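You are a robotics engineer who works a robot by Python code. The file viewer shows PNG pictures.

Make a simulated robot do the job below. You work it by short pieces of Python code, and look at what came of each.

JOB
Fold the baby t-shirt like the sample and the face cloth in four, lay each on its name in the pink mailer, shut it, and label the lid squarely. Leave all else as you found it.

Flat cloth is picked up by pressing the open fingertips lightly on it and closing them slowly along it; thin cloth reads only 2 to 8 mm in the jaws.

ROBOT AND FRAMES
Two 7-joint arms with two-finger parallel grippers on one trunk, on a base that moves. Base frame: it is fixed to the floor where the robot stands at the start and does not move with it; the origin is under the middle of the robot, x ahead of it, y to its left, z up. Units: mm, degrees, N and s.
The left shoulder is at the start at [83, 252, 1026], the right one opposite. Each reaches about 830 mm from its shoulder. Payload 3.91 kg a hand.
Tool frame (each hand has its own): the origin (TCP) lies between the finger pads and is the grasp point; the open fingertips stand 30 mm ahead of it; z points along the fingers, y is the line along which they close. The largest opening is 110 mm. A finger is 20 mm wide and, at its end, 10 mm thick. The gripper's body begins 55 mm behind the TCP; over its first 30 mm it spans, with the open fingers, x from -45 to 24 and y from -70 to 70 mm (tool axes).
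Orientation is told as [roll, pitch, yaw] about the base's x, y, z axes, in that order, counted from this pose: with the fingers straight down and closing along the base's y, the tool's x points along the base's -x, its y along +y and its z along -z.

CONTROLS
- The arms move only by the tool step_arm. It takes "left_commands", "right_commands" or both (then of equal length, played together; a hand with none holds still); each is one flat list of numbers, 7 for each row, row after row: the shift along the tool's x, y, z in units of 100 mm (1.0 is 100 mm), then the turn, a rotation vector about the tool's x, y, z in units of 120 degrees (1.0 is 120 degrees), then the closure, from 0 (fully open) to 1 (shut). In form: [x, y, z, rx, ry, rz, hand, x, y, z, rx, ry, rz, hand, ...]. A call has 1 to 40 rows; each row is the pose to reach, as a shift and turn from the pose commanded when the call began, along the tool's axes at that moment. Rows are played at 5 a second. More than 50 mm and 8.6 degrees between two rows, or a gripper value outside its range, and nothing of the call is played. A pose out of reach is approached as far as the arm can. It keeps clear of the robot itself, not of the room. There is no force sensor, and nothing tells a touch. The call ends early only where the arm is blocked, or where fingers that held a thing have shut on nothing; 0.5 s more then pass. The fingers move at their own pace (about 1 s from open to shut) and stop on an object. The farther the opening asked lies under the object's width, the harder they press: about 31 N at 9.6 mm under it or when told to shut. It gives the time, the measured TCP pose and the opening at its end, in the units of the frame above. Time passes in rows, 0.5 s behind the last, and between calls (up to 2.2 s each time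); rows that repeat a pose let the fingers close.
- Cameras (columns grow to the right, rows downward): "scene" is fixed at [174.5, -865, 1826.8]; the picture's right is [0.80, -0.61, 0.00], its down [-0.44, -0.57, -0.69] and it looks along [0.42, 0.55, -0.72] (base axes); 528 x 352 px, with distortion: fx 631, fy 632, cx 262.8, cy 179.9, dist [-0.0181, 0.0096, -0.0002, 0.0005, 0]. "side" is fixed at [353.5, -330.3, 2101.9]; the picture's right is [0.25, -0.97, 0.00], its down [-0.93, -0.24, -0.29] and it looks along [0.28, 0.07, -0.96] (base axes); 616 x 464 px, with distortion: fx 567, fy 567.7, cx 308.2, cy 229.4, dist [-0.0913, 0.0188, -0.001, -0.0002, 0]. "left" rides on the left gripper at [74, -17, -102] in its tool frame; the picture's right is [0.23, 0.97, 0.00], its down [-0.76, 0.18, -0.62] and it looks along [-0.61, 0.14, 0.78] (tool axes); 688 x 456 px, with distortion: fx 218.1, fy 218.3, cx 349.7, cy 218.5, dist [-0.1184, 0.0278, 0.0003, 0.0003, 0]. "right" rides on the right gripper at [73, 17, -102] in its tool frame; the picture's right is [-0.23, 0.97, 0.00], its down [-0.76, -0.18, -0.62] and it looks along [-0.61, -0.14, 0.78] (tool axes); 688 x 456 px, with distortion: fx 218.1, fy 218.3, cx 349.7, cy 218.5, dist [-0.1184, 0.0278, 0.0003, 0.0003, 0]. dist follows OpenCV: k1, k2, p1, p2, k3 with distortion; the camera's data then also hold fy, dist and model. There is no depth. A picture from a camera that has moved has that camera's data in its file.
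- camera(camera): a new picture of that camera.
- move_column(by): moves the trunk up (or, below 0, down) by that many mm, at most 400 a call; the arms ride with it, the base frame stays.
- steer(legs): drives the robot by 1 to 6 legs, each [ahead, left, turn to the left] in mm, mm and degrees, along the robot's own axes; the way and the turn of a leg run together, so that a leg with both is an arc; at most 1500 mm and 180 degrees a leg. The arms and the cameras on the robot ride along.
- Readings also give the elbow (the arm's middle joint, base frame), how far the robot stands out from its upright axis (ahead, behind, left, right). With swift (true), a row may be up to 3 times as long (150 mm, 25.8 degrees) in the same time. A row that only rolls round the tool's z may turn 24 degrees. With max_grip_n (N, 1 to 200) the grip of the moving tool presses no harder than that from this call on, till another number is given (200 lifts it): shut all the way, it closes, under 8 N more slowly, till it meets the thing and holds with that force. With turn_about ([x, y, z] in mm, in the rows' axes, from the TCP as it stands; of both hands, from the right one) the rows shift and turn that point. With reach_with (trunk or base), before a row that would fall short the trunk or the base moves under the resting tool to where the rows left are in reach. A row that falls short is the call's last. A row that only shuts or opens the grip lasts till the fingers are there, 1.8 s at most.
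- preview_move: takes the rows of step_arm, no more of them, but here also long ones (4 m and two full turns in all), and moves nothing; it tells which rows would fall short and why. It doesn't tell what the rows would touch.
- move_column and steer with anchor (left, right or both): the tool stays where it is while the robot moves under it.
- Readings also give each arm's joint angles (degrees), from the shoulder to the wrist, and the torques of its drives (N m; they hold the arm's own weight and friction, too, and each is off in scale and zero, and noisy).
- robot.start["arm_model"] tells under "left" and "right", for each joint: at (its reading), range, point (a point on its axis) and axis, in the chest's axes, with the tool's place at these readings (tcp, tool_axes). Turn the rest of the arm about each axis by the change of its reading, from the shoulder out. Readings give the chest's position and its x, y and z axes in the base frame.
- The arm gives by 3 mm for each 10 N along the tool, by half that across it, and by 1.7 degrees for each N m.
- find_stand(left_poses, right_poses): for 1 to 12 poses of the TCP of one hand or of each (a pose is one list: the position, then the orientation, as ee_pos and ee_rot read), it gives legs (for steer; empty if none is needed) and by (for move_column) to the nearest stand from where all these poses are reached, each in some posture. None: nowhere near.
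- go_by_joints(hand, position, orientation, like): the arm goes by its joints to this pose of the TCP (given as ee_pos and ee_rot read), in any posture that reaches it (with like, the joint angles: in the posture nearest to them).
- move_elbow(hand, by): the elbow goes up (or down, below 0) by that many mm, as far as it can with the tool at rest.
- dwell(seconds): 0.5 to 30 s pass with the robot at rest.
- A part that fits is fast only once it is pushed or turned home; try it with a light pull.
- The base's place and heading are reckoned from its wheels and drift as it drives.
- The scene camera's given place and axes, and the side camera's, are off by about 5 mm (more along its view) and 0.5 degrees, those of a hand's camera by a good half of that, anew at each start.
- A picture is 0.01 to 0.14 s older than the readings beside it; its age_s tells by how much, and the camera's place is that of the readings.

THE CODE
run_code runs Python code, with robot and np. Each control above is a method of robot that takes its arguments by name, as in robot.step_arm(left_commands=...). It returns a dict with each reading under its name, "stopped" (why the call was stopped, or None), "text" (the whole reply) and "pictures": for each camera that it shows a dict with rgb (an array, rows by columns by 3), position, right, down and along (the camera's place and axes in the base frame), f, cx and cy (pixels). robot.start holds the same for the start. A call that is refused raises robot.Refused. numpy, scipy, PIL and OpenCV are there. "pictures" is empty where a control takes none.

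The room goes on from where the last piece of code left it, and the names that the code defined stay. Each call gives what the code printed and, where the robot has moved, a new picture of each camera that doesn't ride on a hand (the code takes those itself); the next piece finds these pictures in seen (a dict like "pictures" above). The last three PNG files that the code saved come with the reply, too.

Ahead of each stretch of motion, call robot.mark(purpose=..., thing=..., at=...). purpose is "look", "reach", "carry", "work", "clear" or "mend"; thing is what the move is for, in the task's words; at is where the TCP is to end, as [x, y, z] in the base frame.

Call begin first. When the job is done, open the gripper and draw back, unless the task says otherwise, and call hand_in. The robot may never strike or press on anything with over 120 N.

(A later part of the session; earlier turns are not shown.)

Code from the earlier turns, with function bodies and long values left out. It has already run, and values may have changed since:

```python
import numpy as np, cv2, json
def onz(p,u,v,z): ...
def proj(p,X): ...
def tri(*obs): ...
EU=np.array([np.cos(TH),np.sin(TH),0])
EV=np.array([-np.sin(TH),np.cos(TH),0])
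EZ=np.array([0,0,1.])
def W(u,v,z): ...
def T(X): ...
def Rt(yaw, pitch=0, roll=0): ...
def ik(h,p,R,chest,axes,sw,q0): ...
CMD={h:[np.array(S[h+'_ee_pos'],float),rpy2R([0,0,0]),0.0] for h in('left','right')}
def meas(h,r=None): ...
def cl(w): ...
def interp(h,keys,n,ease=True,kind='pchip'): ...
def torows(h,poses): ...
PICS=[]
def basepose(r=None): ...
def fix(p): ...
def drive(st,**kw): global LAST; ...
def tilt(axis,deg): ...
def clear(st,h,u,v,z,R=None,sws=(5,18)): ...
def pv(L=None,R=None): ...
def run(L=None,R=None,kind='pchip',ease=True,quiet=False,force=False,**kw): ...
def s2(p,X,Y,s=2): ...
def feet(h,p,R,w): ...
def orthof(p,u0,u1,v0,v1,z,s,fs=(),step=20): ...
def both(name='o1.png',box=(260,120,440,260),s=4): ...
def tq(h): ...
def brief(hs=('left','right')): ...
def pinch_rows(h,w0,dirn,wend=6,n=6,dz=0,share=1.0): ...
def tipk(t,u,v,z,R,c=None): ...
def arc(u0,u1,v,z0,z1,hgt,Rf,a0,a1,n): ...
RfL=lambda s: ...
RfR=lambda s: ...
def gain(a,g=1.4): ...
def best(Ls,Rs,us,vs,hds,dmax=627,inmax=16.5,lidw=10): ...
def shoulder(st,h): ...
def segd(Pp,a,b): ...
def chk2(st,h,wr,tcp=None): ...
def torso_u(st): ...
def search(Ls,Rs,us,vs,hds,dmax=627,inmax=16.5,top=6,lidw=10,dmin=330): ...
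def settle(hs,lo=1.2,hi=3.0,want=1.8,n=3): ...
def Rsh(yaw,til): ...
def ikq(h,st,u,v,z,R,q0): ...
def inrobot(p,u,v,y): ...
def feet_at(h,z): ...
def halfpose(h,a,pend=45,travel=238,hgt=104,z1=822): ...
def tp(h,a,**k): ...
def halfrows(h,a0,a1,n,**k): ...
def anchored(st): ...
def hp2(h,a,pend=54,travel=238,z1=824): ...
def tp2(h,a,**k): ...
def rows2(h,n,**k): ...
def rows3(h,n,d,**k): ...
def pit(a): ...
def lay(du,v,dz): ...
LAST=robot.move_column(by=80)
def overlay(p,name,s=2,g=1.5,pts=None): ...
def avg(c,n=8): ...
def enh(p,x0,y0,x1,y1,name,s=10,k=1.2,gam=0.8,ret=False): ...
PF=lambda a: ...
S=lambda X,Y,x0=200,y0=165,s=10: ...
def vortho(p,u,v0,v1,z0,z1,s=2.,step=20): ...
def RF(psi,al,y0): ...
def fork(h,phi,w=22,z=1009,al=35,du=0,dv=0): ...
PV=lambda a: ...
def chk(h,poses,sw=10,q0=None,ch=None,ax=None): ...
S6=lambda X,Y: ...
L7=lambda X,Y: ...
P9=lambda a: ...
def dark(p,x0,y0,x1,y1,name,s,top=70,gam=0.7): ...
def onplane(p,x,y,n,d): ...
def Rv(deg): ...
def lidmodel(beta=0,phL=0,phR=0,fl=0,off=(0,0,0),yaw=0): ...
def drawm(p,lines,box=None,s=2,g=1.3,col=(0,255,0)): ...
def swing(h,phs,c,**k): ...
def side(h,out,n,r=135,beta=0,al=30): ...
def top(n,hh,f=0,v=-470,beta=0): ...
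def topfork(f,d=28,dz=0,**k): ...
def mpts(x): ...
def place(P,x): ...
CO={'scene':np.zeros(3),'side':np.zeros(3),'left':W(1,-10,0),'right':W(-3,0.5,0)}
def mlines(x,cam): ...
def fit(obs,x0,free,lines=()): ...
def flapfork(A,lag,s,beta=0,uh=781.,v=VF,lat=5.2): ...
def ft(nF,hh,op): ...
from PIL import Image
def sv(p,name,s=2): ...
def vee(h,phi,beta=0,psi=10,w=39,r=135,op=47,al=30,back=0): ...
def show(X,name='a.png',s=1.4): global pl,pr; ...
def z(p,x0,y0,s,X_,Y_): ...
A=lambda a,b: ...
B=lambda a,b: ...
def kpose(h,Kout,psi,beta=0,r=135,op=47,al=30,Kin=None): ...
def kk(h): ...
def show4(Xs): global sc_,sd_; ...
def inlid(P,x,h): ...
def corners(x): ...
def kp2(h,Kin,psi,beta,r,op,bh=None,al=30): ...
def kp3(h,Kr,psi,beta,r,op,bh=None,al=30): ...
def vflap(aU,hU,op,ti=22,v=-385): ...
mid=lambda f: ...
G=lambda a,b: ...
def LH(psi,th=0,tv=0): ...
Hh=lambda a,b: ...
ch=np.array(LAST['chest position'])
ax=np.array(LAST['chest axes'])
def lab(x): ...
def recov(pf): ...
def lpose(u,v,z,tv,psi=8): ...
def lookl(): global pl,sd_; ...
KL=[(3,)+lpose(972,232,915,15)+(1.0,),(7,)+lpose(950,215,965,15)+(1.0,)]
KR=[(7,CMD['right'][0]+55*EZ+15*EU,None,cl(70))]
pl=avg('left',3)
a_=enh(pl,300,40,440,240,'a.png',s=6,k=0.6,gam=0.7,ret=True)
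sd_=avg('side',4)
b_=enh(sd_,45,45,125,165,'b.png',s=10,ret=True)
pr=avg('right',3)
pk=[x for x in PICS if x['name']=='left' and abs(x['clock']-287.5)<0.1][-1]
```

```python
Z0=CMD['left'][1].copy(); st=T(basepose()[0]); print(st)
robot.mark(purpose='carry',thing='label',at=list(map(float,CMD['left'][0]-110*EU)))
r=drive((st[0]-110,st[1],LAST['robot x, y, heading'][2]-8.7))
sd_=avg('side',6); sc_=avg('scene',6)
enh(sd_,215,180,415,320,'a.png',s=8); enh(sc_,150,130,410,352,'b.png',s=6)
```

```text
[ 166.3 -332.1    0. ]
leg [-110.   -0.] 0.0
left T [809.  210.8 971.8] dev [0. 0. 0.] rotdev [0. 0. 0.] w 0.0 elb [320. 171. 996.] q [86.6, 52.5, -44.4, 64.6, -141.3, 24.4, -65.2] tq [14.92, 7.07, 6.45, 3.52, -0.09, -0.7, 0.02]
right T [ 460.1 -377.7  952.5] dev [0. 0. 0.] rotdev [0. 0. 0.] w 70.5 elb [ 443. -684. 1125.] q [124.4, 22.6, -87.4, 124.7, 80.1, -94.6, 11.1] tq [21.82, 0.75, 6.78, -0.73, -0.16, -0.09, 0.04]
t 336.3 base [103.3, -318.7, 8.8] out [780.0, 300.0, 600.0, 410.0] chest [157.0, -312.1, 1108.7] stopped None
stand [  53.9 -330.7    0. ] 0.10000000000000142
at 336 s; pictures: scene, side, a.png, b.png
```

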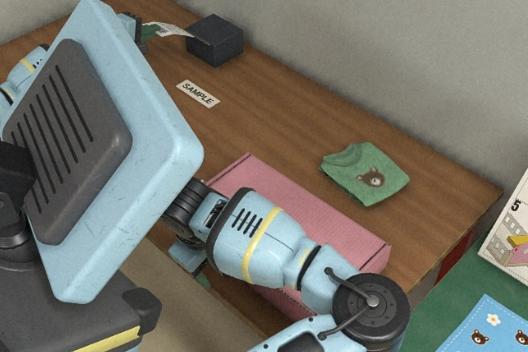

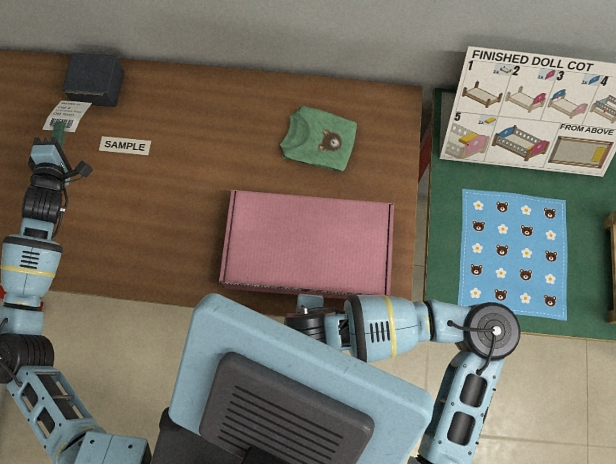

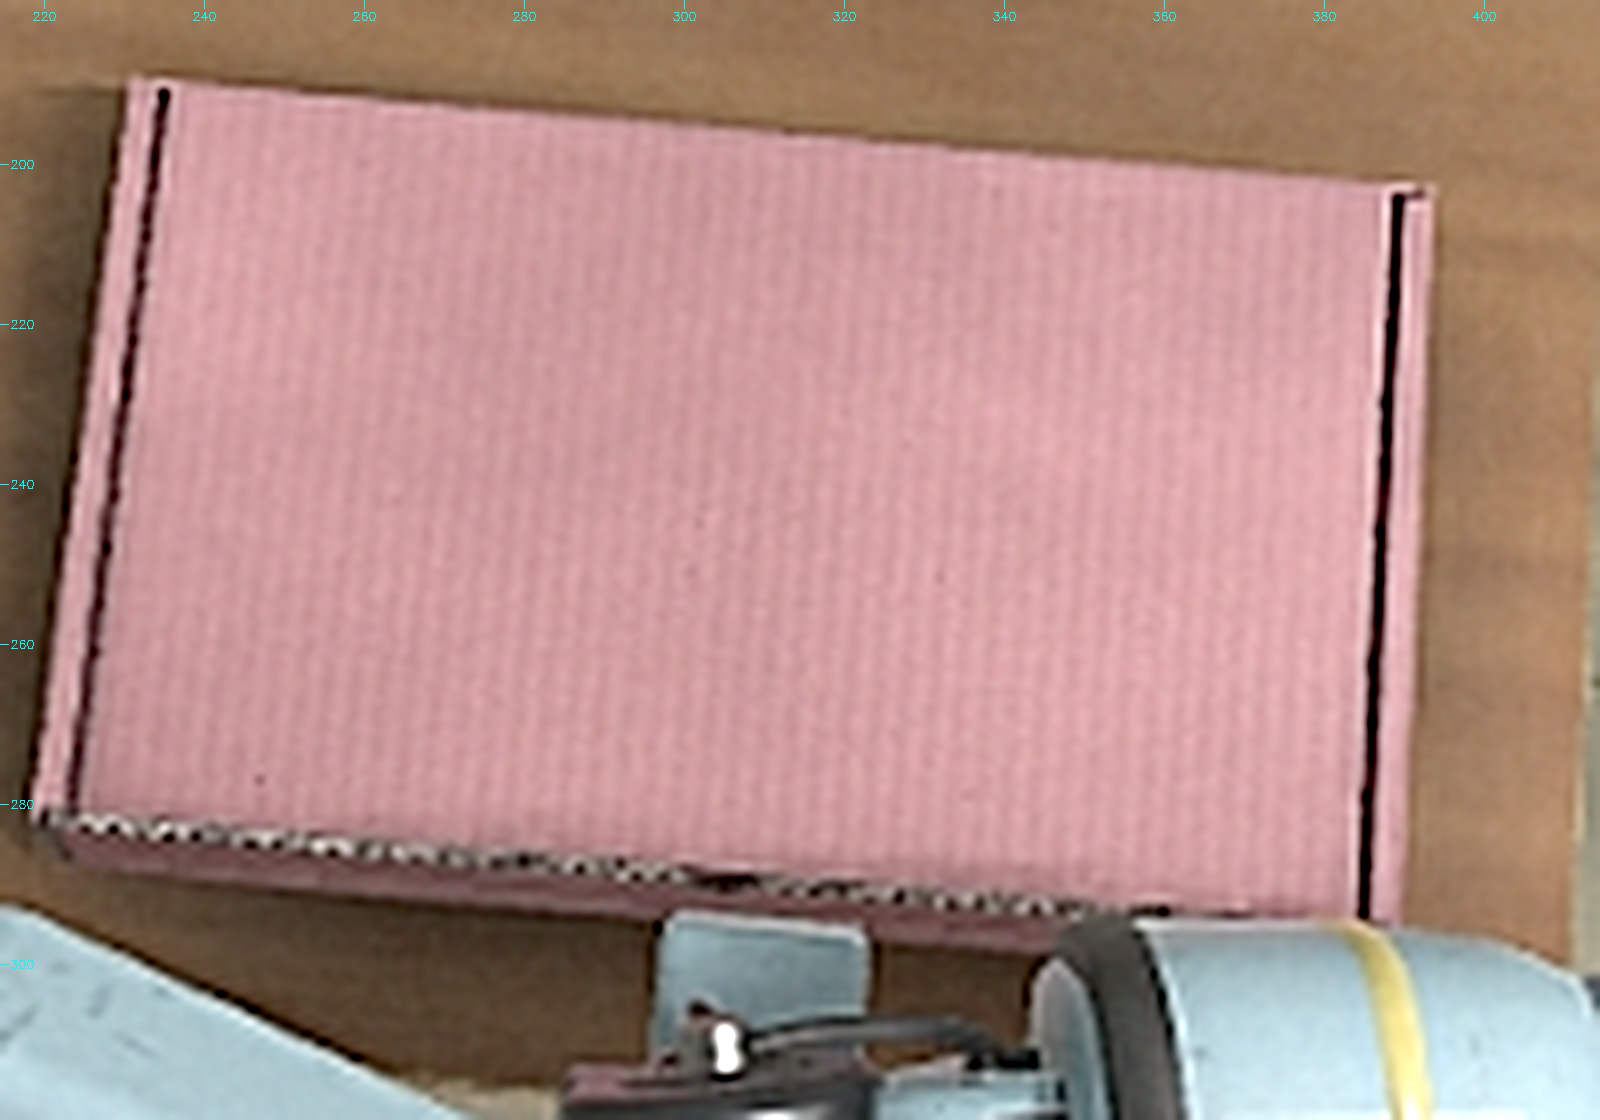

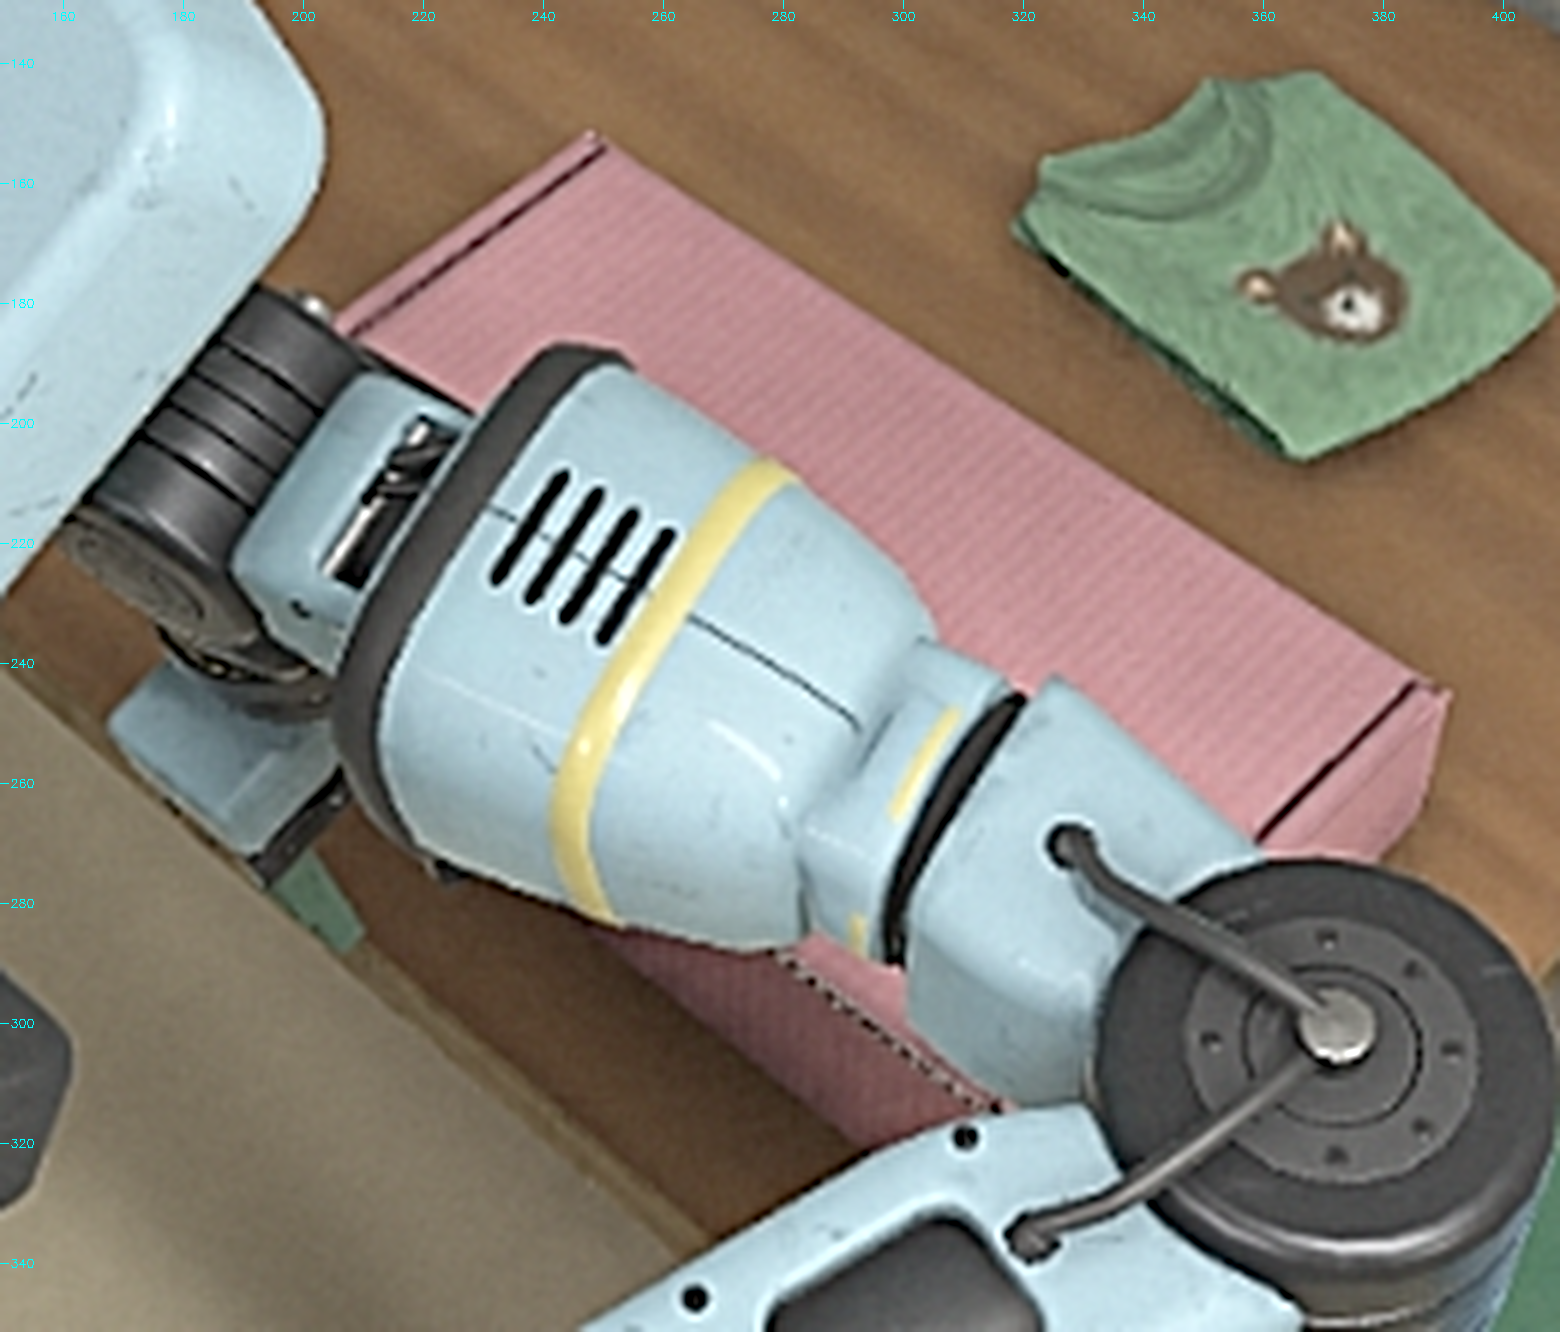

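```python
B8=lambda a,b:z(sd_,215,180,8,a,b); A6=lambda a,b:z(sc_,150,130,6,a,b)
obs=[('FL',)+B8(130,77),('FR',)+B8(1436,187),('NL',)+B8(30,822),('notch',)+B8(727,884),('FL',)+A6(591,131),('FR',)+A6(1451,692),('FRb',)+A6(1424,808)]
X4=fit(obs,[0,0,0,90,90,90,90,0],[0,1,2]); YB=X4[2]
def lpose2(u,v,z_,tv,yaw=0):
    R=tilt(EZ,yaw)@LH(8,0,tv); return W(u,v,z_)-30*R[:,2],R
cu,cv=654+X4[0],-354.5+X4[1]; print('lid centre',cu,cv)
KL=[(9,)+lpose2(770,10,1005,23,YB)+(1.,),(17,)+lpose2(670,-260,995,25,YB)+(1.,),(22,)+lpose2(cu-25,cv-9,965,25,YB)+(1.,)]
Rr_=tilt(EZ,YB)@Rt(90)
KR=[tipk(7,600,-455,960,tilt(EV,-8)@Rr_,cl(40)),tipk(14,cu+35,cv-95,935,Rr_,cl(14))]
chk('left',[k[1:3] for k in KL]); chk('right',[k[1:3] for k in KR]+[(W(cu+35,cv,897),Rr_)])
robot.mark(purpose='carry',thing='label',at=list(map(float,KL[-1][1])))
r=run(L=KL,R=KR)
sd_=avg('side',6); sc_=avg('scene',6); pl=avg('left',3); pr=avg('right',3)
enh(sd_,255,180,375,300,'a.png',s=10); sv(pl,'b.png',2); sv(pr,'c.png',2)
```

```text
du dv yaw beta phL phR flap tip [-5.5 -3.6  1.3 90.  90.  90.  90.   0. ] res [ 0.3  0.2 -0.1 -0.3  0.6  0.1 -0.5 -0.4  0.1  0.  -0.1 -0.5 -0.6  0.7]
lid centre 648.4885485829278 -358.1088076643018
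l [ 742.8    5.2 1016.6] (array([ 132.,   54., -107.,  102., -153.,   56.,   -8.]), np.float64(0.1), array([ 338.,  174., 1134.]), 449)
l [ 643.2 -264.8 1007.6] (array([ 127.,   20., -100.,  112., -150.,   95.,    9.]), np.float64(0.1), array([ 445.,    9., 1135.]), 409)
l [ 596.7 -371.9  977.6] (array([ 124.,    1., -101.,  104., -149.,  104.,   16.]), np.float64(0.1), array([ 458., -101., 1116.]), 443)
r [ 595.8 -455.   989.7] (array([136.,  30., -98.,  97.,  96., -85., -25.]), np.float64(0.1), array([ 418., -724., 1179.]), 469)
r [ 683.5 -453.1  965. ] (array([130.,  17., -99.,  64., 101., -89., -46.]), np.float64(0.1), array([ 448., -653., 1153.]), 576)
r [ 683.5 -358.1  897. ] (array([ 123.,    2., -100.,   52.,   98.,  -84.,  -43.]), np.float64(0.1), array([ 459., -569., 1112.]), 602)
left T [ 596.5 -372.4  976.8] dev [-0.2 -0.5 -0.8] rotdev [ 0.2 -0.   0.2] w 0.0 elb [ 455. -108. 1139.] q [127.2, 0.2, -104.8, 103.1, -145.4, 102.0, 20.1] tq [15.13, 1.81, 7.39, -0.4, -0.69, 0.45, -0.02]
right T [ 683.  -453.6  965.1] dev [-0.5 -0.5  0.1] rotdev [ 0.  -0.2 -0. ] w 14.3 elb [ 450. -655. 1124.] q [122.9, 17.4, -86.1, 63.8, 90.6, -95.6, -44.8] tq [31.17, 0.15, 6.41, 0.37, 0.05, -0.13, 0.07]
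t 341.2 base [103.1, -318.8, 8.8] out [690.0, 300.0, 310.0, 390.0] chest [155.7, -312.5, 1112.2] stopped None
at 341 s; pictures: scene, side, a.png, b.png, c.png
```

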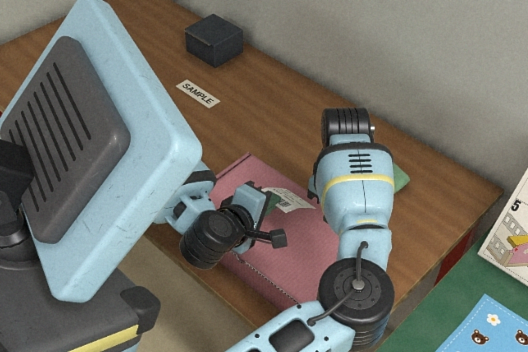

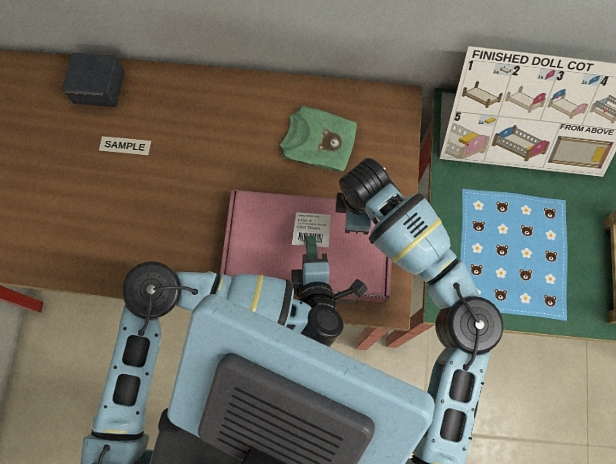

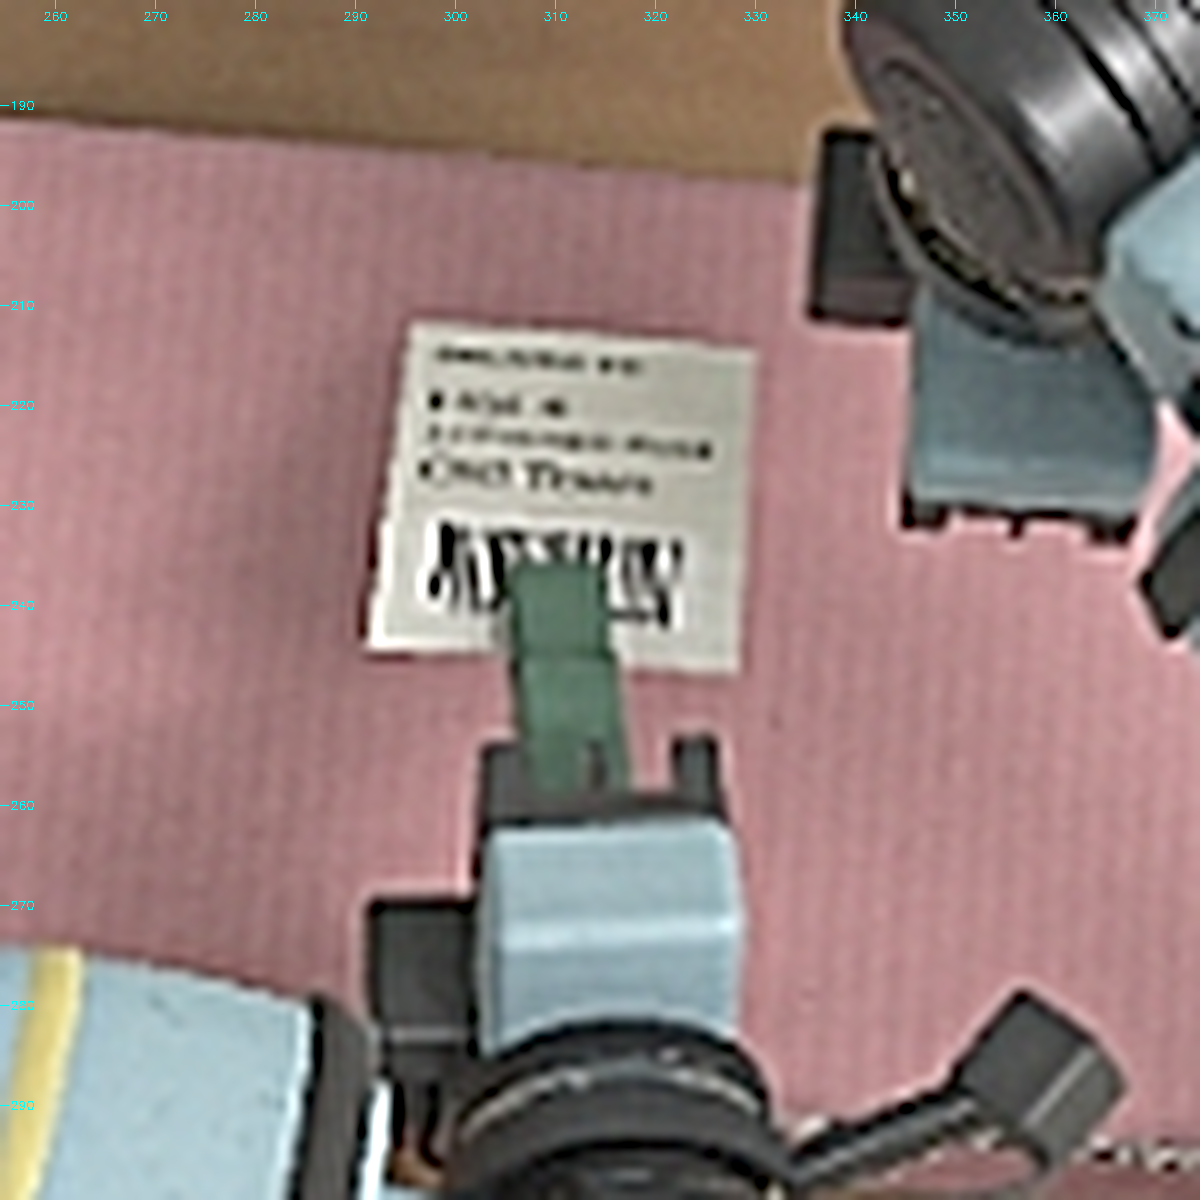

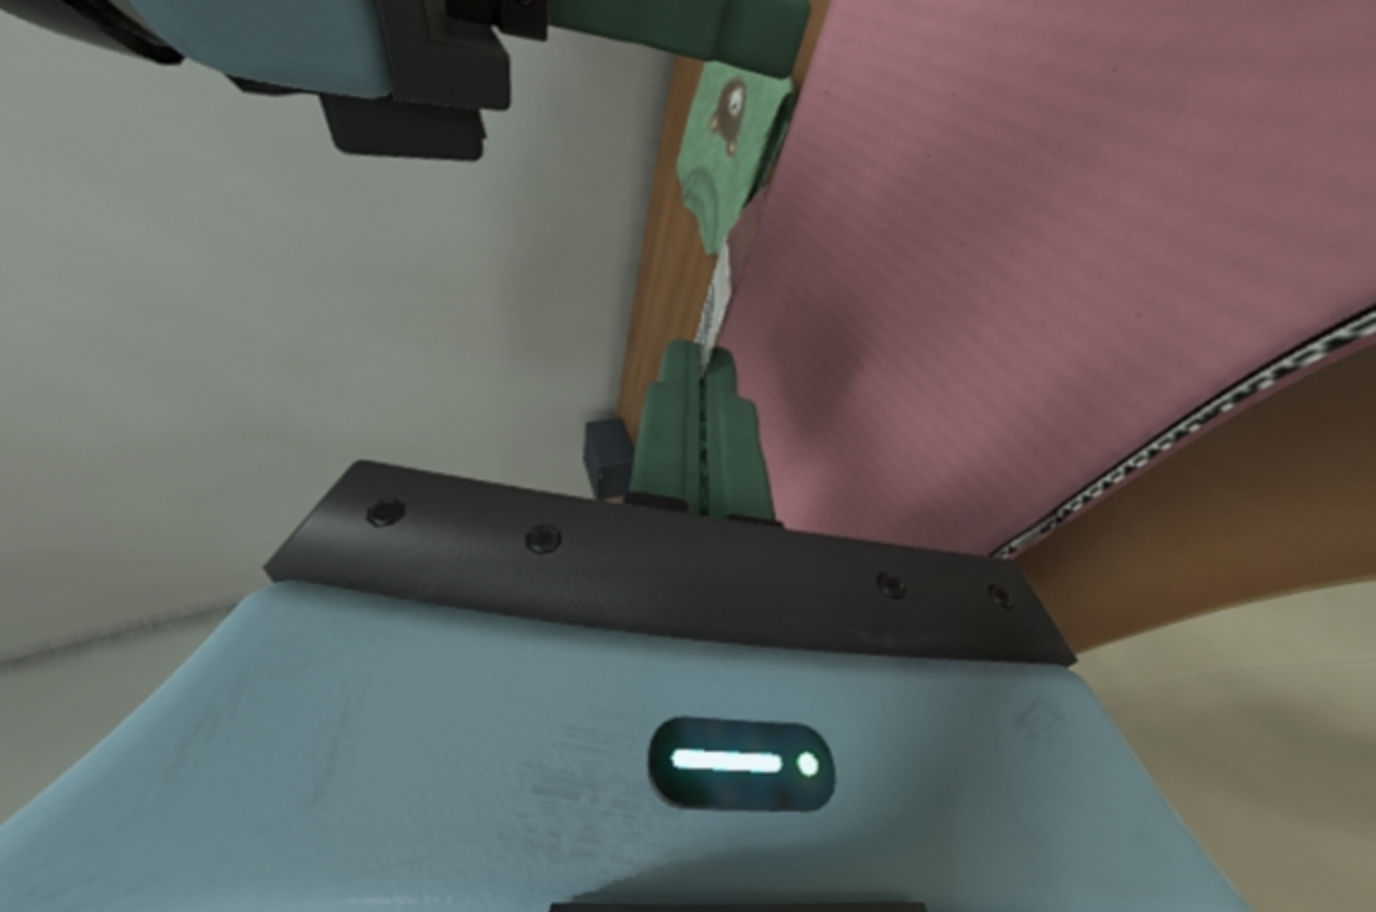

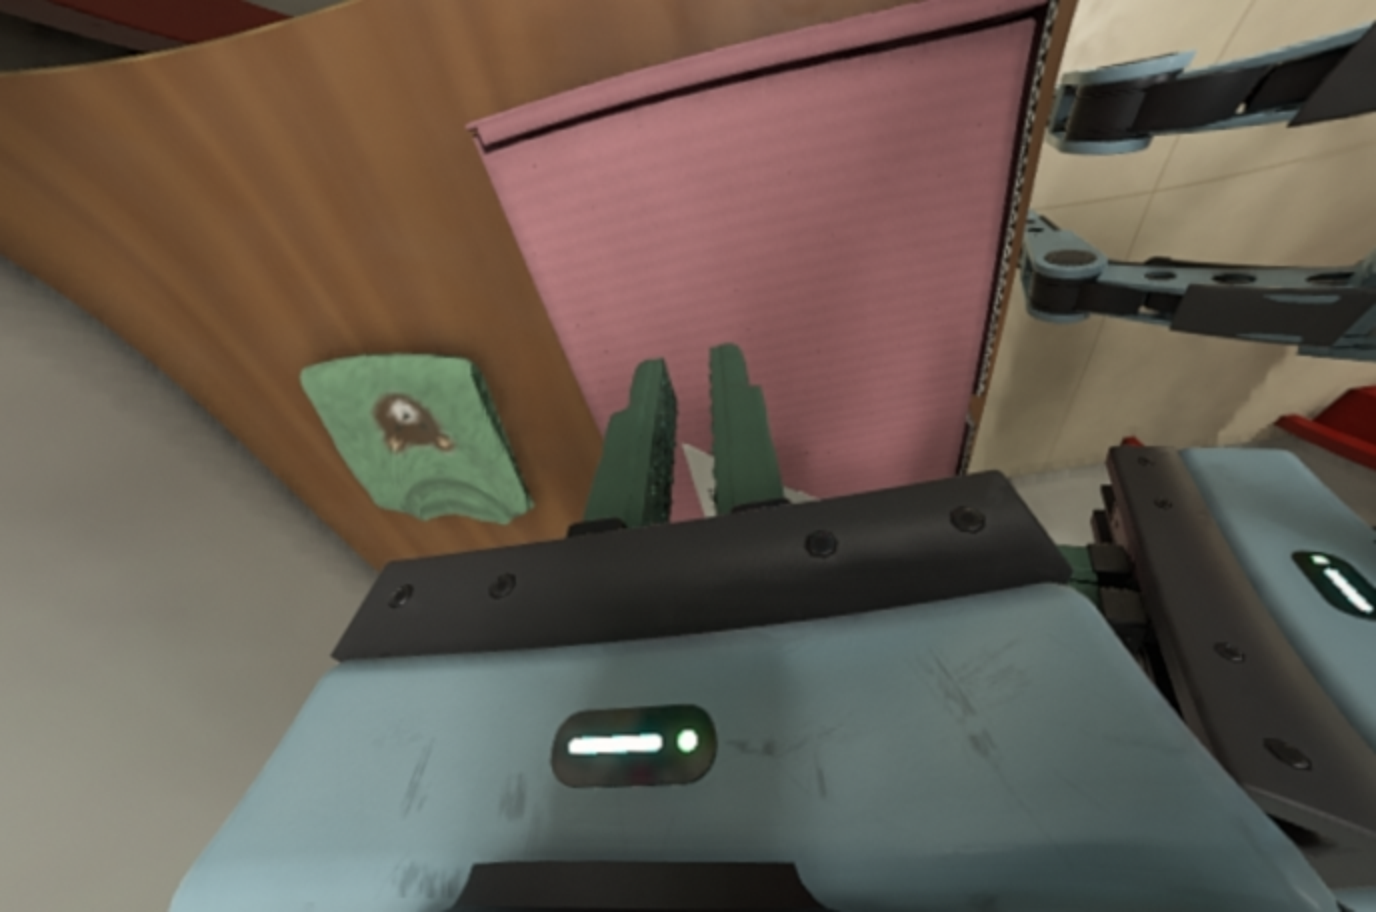

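```python
enh(sc_,245,170,325,230,'a.png',s=16); enh(pl,335,80,405,200,'b.png',s=10,k=0.8,gam=0.7)
```

```text
at 341 s; pictures: a.png, b.png
```

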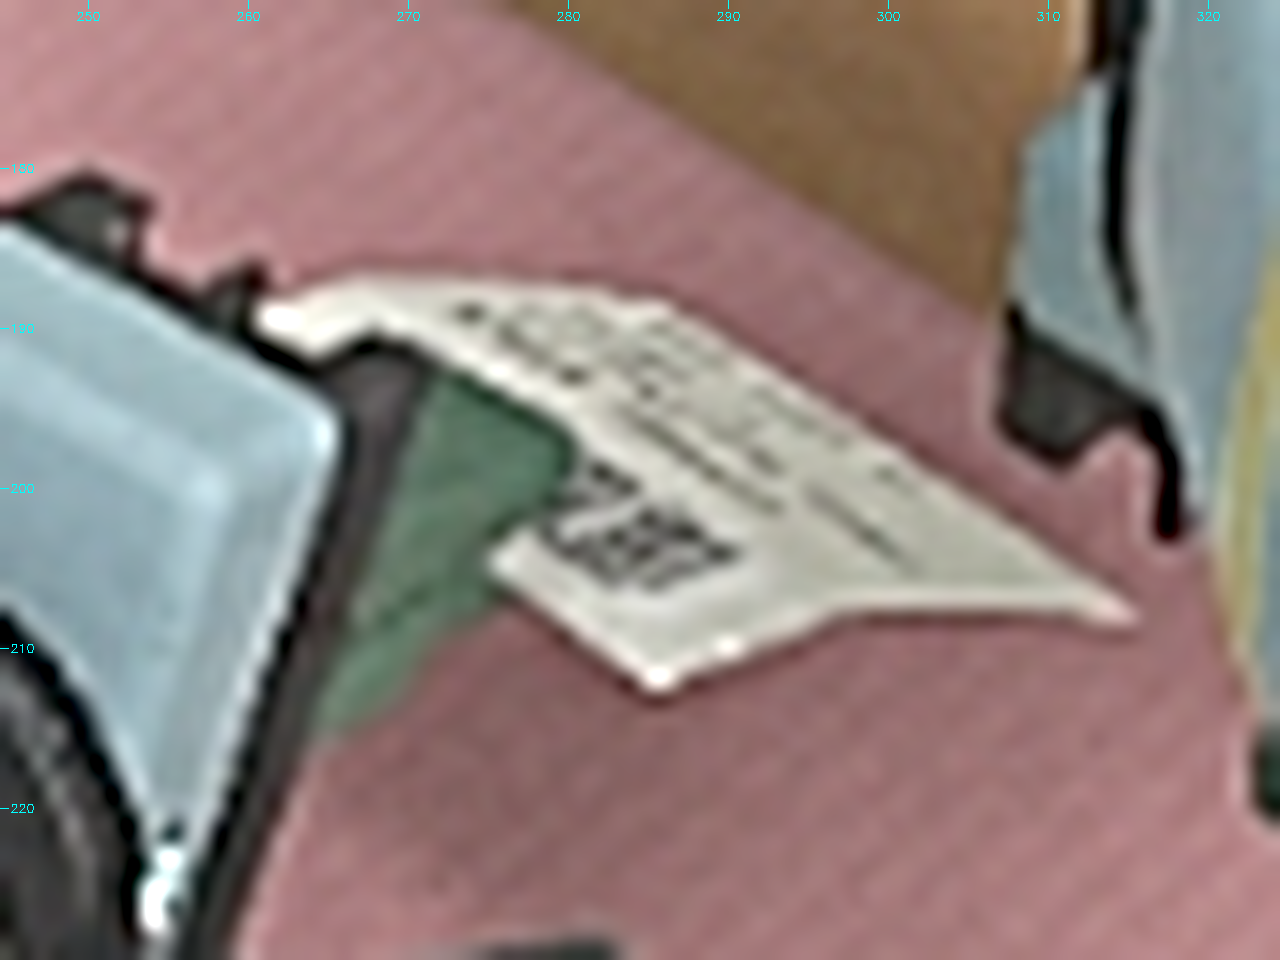

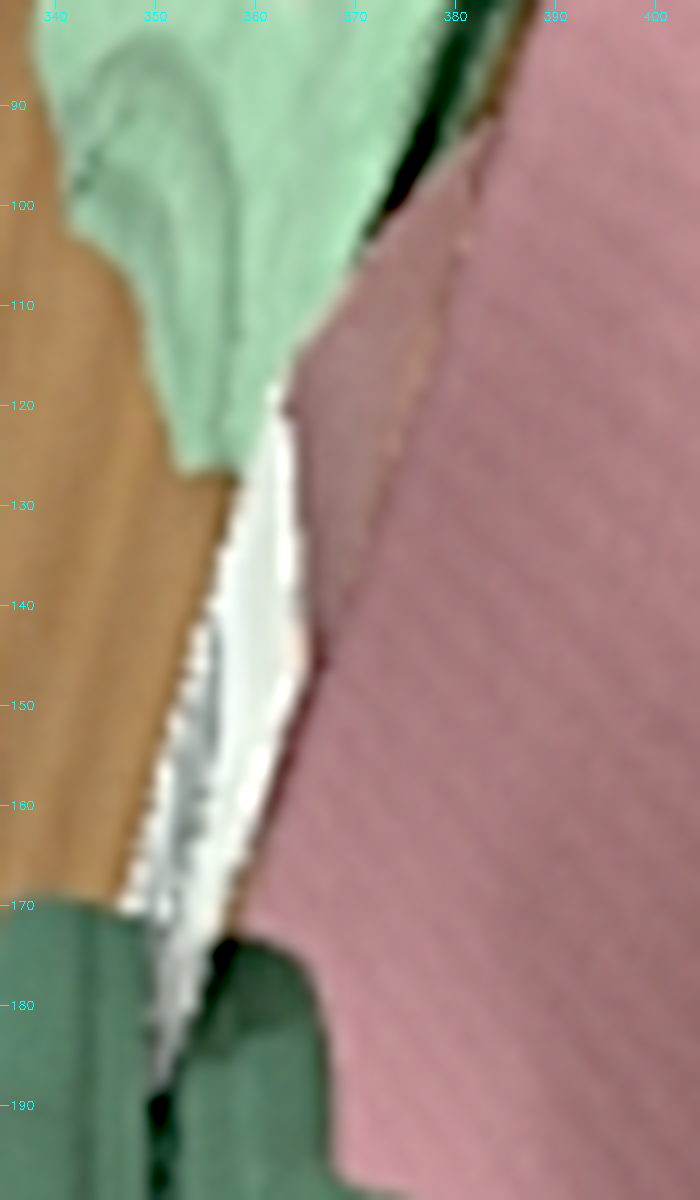

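```python
Sd=lambda a,b:z(sd_,255,180,10,a,b); Sc=lambda a,b:z(sc_,245,170,16,a,b); Lc=lambda a,b:z(pl,335,80,10,a,b)
FRc=tri(Sd(757,352),Sc(1142,622)); FLc=tri(Sd(412,323),Sc(655,300)); NRc=tri(Sd(740,672),Sc(655,697))
for n_,x_ in(('FR',FRc),('FL',FLc),('NR',NRc)): print(n_,T(x_[0]),x_[1])
for zz in(970,975,980): print(zz,T(onz(*Sd(364,649),zz)),T(onz(*Sd(740,672),zz)))
p,R=meas('left'); print('tips told',T(p+30*R[:,2]))
print('upper finger end',T(tri(Sd(606,566),Sc(575,440))[0]),T(tri(Sd(508,566),Sc(450,372))[0]))
print('left cam sees',[proj(pl,x_[0]+CO['left']).round(1) for x_ in(FRc,NRc)],Lc(495,118)[1:],Lc(310,660)[1:])
# lid edges in each hand's told frame
Pl=lambda a,b:(pl,a/2-.5,b/2-.5); Pr=lambda a,b:(pr,a/2-.5,b/2-.5)
for zz in(860,867):
    print(zz,'L back',T(onz(*Pl(828,5),zz)).round(0),T(onz(*Pl(790,125),zz)).round(0),'front',T(onz(*Pl(1372,338),zz)).round(0),T(onz(*Pl(1060,527),zz)).round(0))
    print(zz,'R corners',T(onz(*Pr(466,127),zz)).round(0),T(onz(*Pr(1055,2),zz)).round(0),'back',T(onz(*Pr(600,428),zz)).round(0),'front',T(onz(*Pr(972,440),zz)).round(0))
m=mpts(X4); print({k:T(m[k]).round(0) for k in('FR','NR','FL','NL')})
```

```text
FR [ 703.9 -400.2  903.3] [0.1, 0.1]
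FL [ 701.4 -322.9  904.9] [0.4, 0.4]
NR [ 611.8 -402.1  967.4] [0.7, 0.7]
970 [ 608.3 -324.6  970. ] [ 611.7 -402.4  970. ]
975 [ 606.9 -324.9  975. ] [ 610.3 -402.3  975. ]
980 [ 605.6 -325.2  980. ] [ 608.9 -402.2  980. ]
tips told [ 623.3 -367.5  964.3]
upper finger end [ 630.1 -372.3  972.9] [ 629.6 -352.4  969.3]
left cam sees [array([[386.7,  82. ]]), array([[370.7, 130.2]])] (384.0, 91.3) (365.5, 145.5)
860 L back [ 766. -471.  860.] [ 765. -416.  860.] front [ 535. -444.  860.] [ 533. -364.  860.]
860 R corners [ 758. -546.  860.] [ 532. -540.  860.] back [ 755. -388.  860.] front [ 529. -332.  860.]
867 L back [ 756. -470.  867.] [ 755. -418.  867.] front [ 534. -444.  867.] [ 533. -368.  867.]
867 R corners [ 755. -546.  867.] [ 536. -539.  867.] back [ 752. -392.  867.] front [ 534. -338.  867.]
{'FR': array([ 762., -544.,  867.]), 'NR': array([ 541., -550.,  867.]), 'FL': array([ 753., -166.,  867.]), 'NL': array([ 533., -171.,  867.])}
at 341 s; pictures: none, as the robot has not moved
```

```python
yw=YB-0.4
KL=[(t,)+lpose2(u_,-363+(u_-626)*0.02,z_,25,yw)+(1.,) for t,u_,z_ in((4,626,927),(6,617.5,913),(8,611,898),(11,607,883))]
KR=[(6,None,None,None),tipk(13,678,-359,893,Rr_,cl(14))]
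robot.mark(purpose='carry',thing='label',at=list(map(float,KL[-1][1])))
r=run(L=KL,R=KR)
def lookall():
    global sd_,sc_,pl,pr
    sd_=avg('side',4); sc_=avg('scene',4); pl=avg('left',3); pr=avg('right',3)
    Image.fromarray(np.hstack([enh(sd_,265,190,365,290,'',s=8,ret=True),enh(sc_,235,175,335,275,'',s=8,ret=True)])).save('a.png')
    Image.fromarray(np.hstack([enh(pl,270,20,450,240,'',s=4,k=.6,ret=True),enh(pr,230,60,490,280,'',s=4,k=.6,ret=True)])).save('b.png')
lookall()
```

```text
left T [ 580.2 -368.   894.8] dev [ 0.1  0.  -0.8] rotdev [ 0.2 -0.2  0.2] w 0.0 elb [ 451. -138. 1133.] q [128.5, -5.4, -119.7, 103.2, -143.6, 96.9, 35.5] tq [14.44, 1.42, 6.6, -0.7, -0.62, 0.65, 0.02]
right T [ 676.8 -359.2  923.1] dev [-1.2 -0.2  0.1] rotdev [ 0.  -0.1 -0. ] w 14.3 elb [ 459. -578. 1102.] q [120.2, 4.1, -87.6, 54.8, 88.8, -92.1, -40.6] tq [31.46, 1.02, 5.86, 0.64, -0.04, -0.03, 0.09]
t 344.3 base [103.1, -318.8, 8.8] out [680.0, 300.0, 310.0, 320.0] chest [156.4, -312.3, 1108.8] stopped None
at 344 s; pictures: scene, side, a.png, b.png
```

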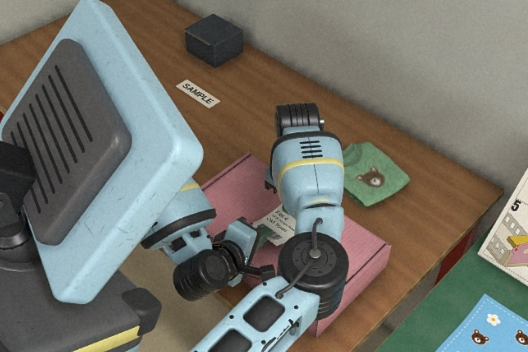

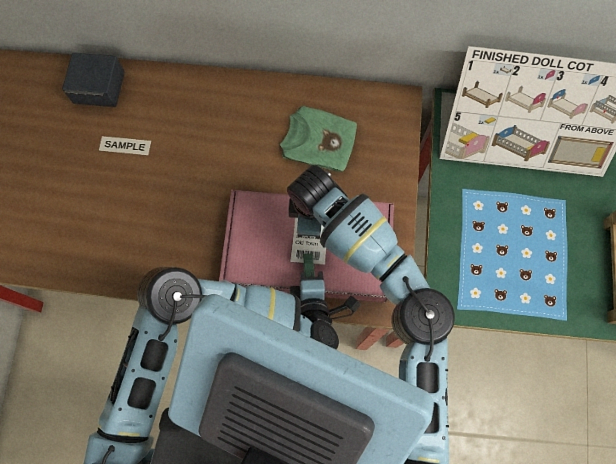

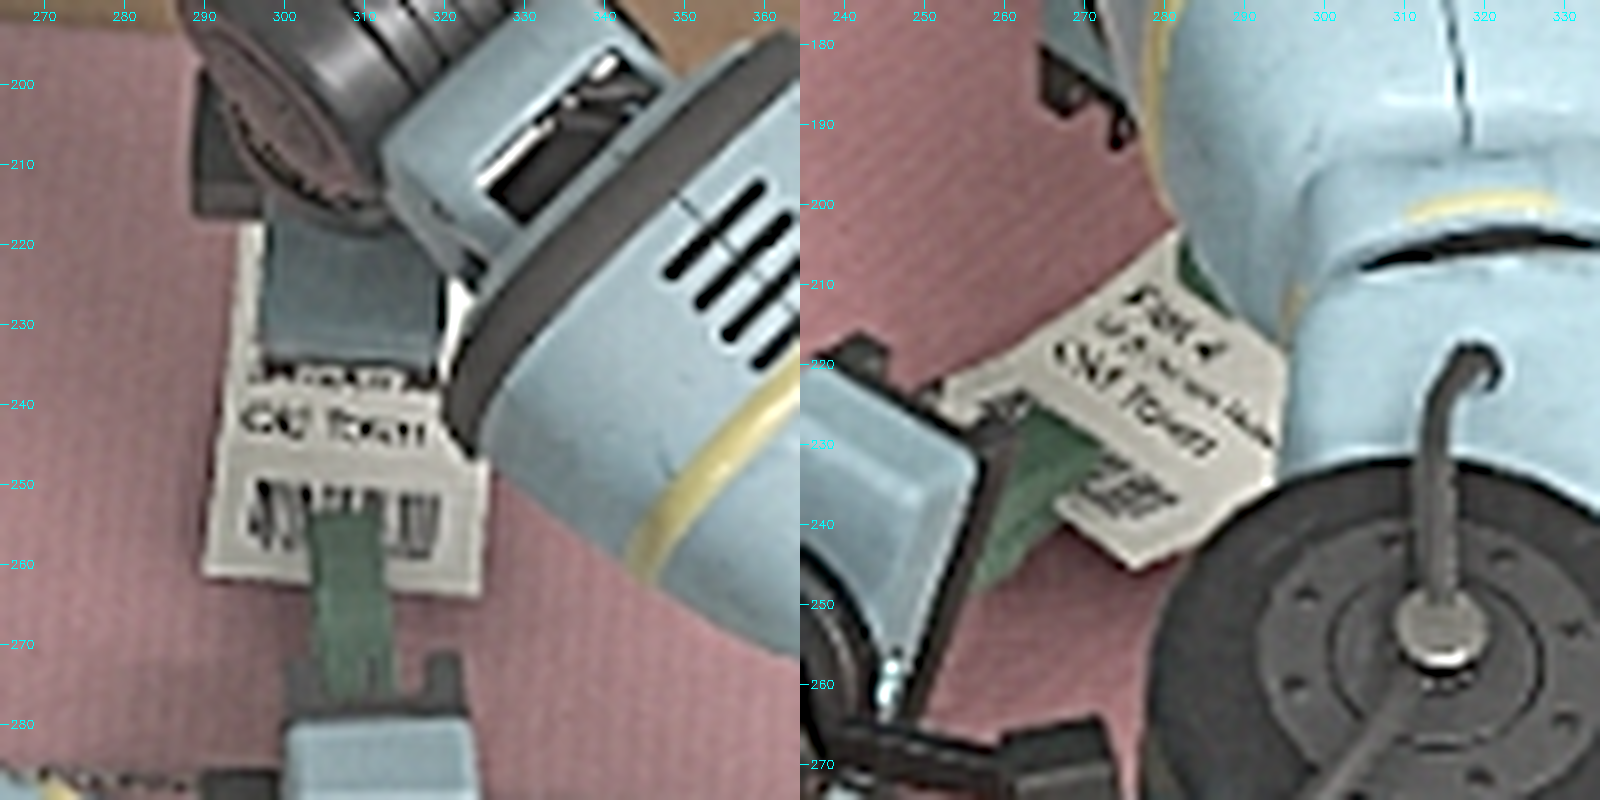

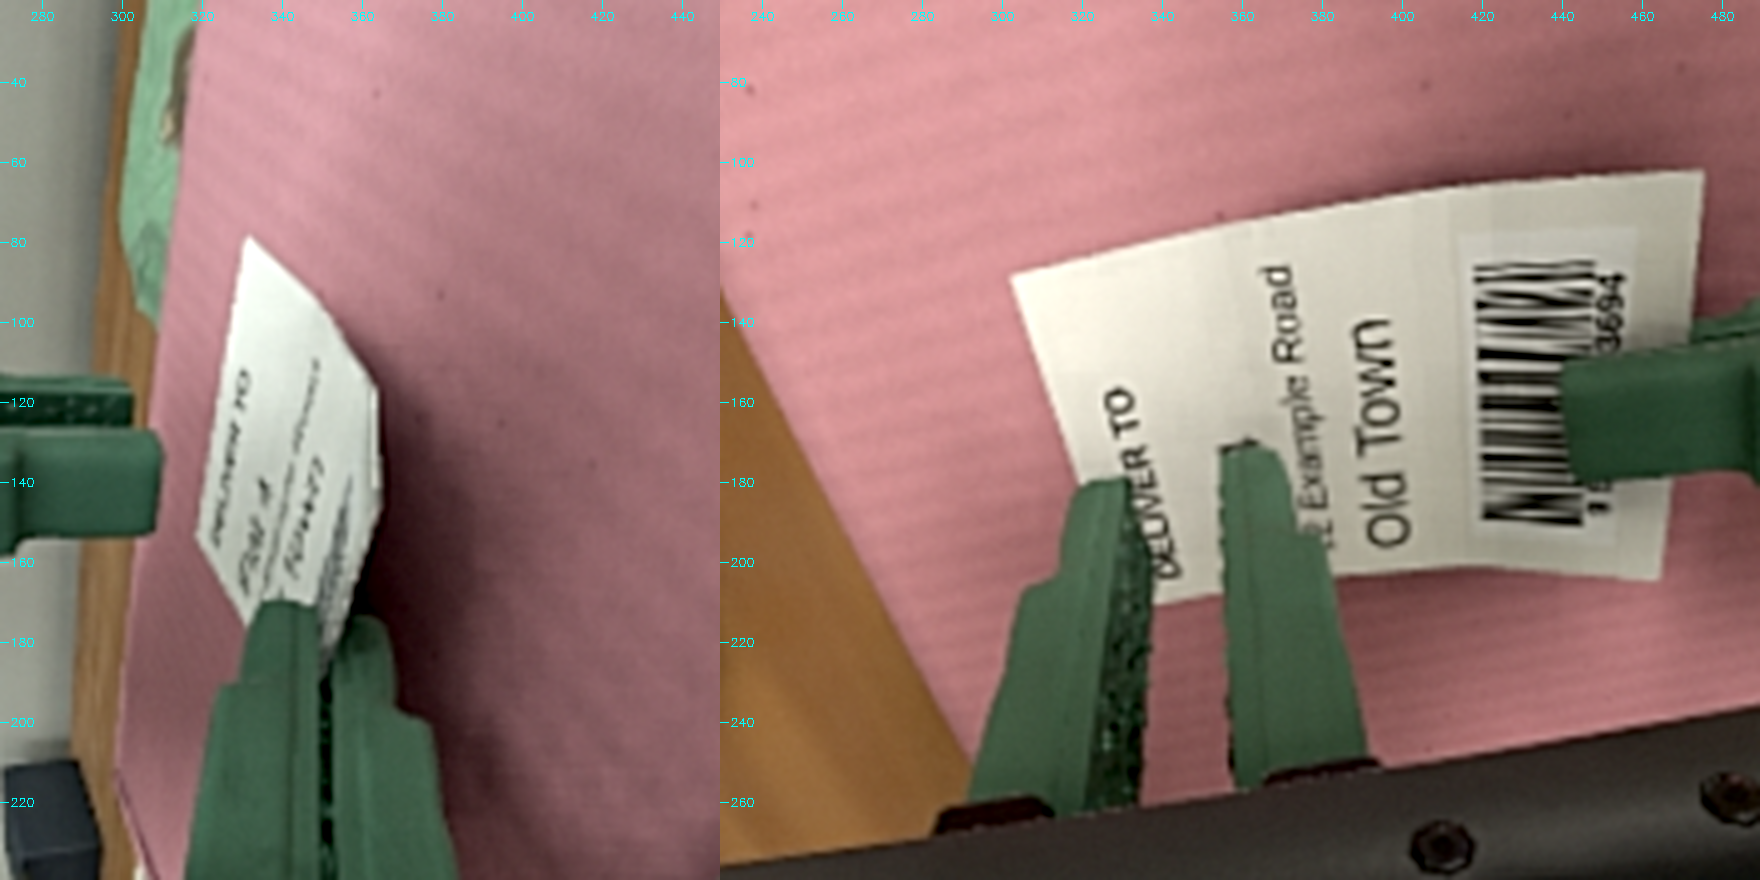

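```python
R4=lambda a,b:z(pr,230,60,4,a-720,b)
for n_,p_,zz in(('FR',(1011,277),867),('kink1 R',(1215,224),867),('kink2 R',(1462,186),872),('NR',(1703,170),888),('left edge',(1160,604),867),('left edge',(1340,577),868),('kink2 L',(1472,565),873),('NL',(1660,581),889),('far edge',(1078,482),867),('lid back',(722,295),867),('lid back',(972,750),867)):
    print(n_,T(onz(*R4(*p_),zz)).round(1))
L4=lambda a,b:z(pl,270,20,4,a,b)
for n_,p_,zz in(('FR',(249,235),867),('FL',(196,537),867),('kink1',(316,298),867),('back',(196,2),867),('back',(117,768),867)): print('L',n_,T(onz(*L4(*p_),zz)).round(1))
sv(pr,'c.png',2)
```

```text
FR [ 699.9 -398.8  867. ]
kink1 R [ 663. -400.  867.]
kink2 R [ 622.3 -399.6  872. ]
NR [ 590.3 -399.9  888. ]
left edge [ 690.6 -323.4  867. ]
left edge [ 650.4 -323.4  868. ]
kink2 L [ 622.9 -324.5  873. ]
NL [ 589.9 -325.3  889. ]
far edge [ 699.8 -356.8  867. ]
lid back [ 752.9 -408.4  867. ]
lid back [ 749.4 -287.5  867. ]
L FR [ 703.5 -399.3  867. ]
L FL [ 705.9 -321.   867. ]
L kink1 [ 665.5 -400.3  867. ]
L back [ 761.1 -433.6  867. ]
L back [ 757.4 -172.1  867. ]
at 344 s; pictures: c.png
```

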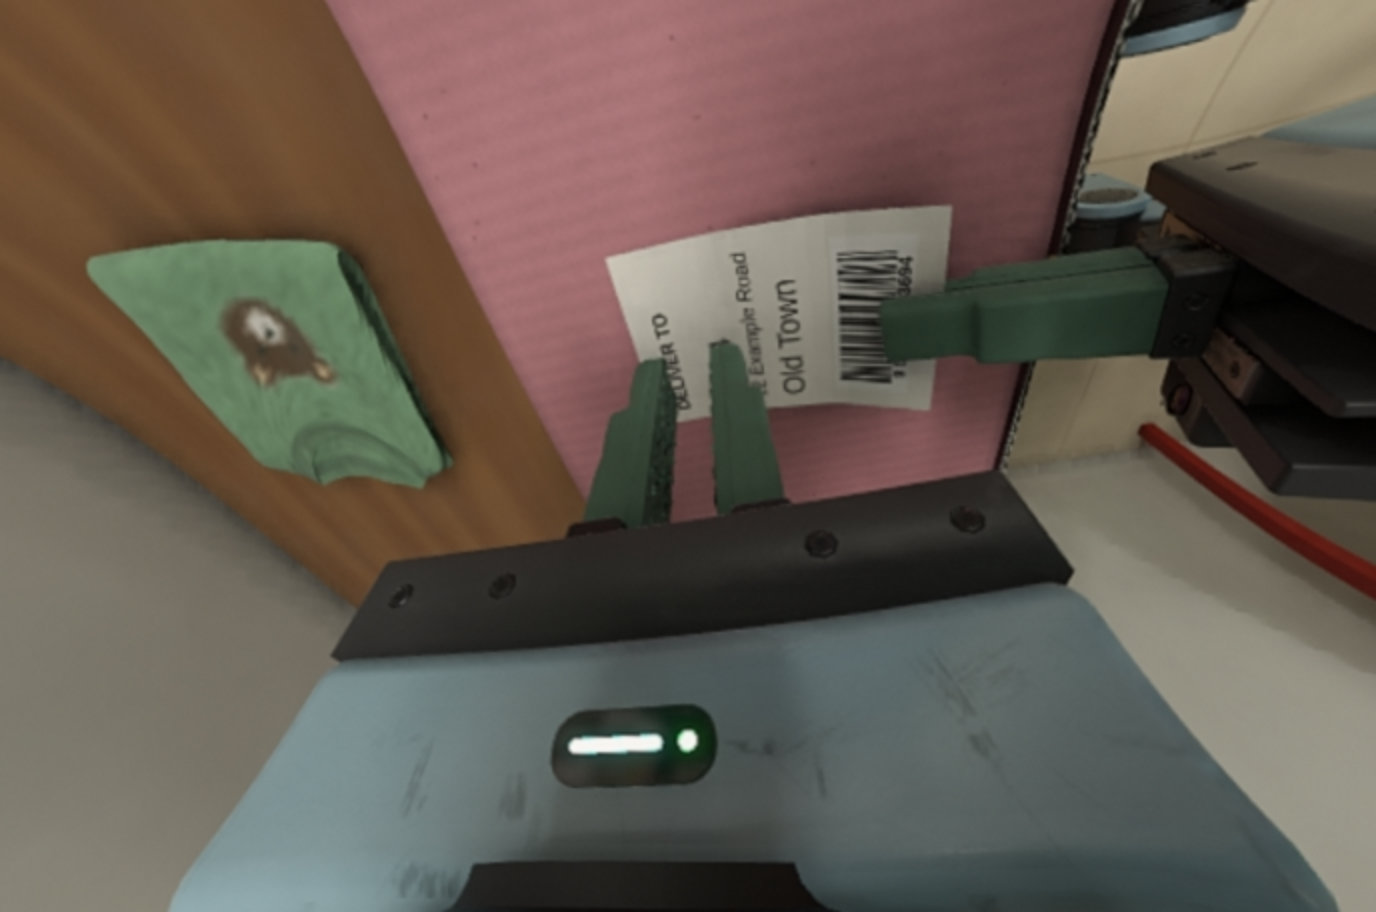

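```python
KR=[tipk(3,682,-361,873,Rr_,cl(14)),tipk(6,682,-361,863,Rr_,cl(14))]
robot.mark(purpose='work',thing='label (press it on)',at=list(map(float,KR[-1][1])))
r=run(R=KR); lookall()
```

```text
left T [ 580.2 -368.1  895.1] dev [ 0.1 -0.1 -0.5] rotdev [ 0.4 -0.3  0.3] w 0.0 elb [ 451. -138. 1134.] q [128.5, -5.5, -119.8, 103.0, -143.6, 96.9, 35.4] tq [13.67, 0.98, 6.35, -0.52, -0.63, 0.53, 0.12]
right T [ 680.6 -361.   898.1] dev [-1.4  0.   5.1] rotdev [ 0.1 -0.4 -0. ] w 14.3 elb [ 459. -576. 1088.] q [117.8, 3.8, -88.1, 53.6, 87.0, -90.0, -41.5] tq [22.42, 0.57, 3.97, 0.56, 0.02, 0.56, 0.12]
t 345.7 base [103.1, -318.8, 8.8] out [680.0, 300.0, 310.0, 320.0] chest [155.8, -312.5, 1108.8] stopped None
at 346 s; pictures: scene, side, a.png, b.png
```

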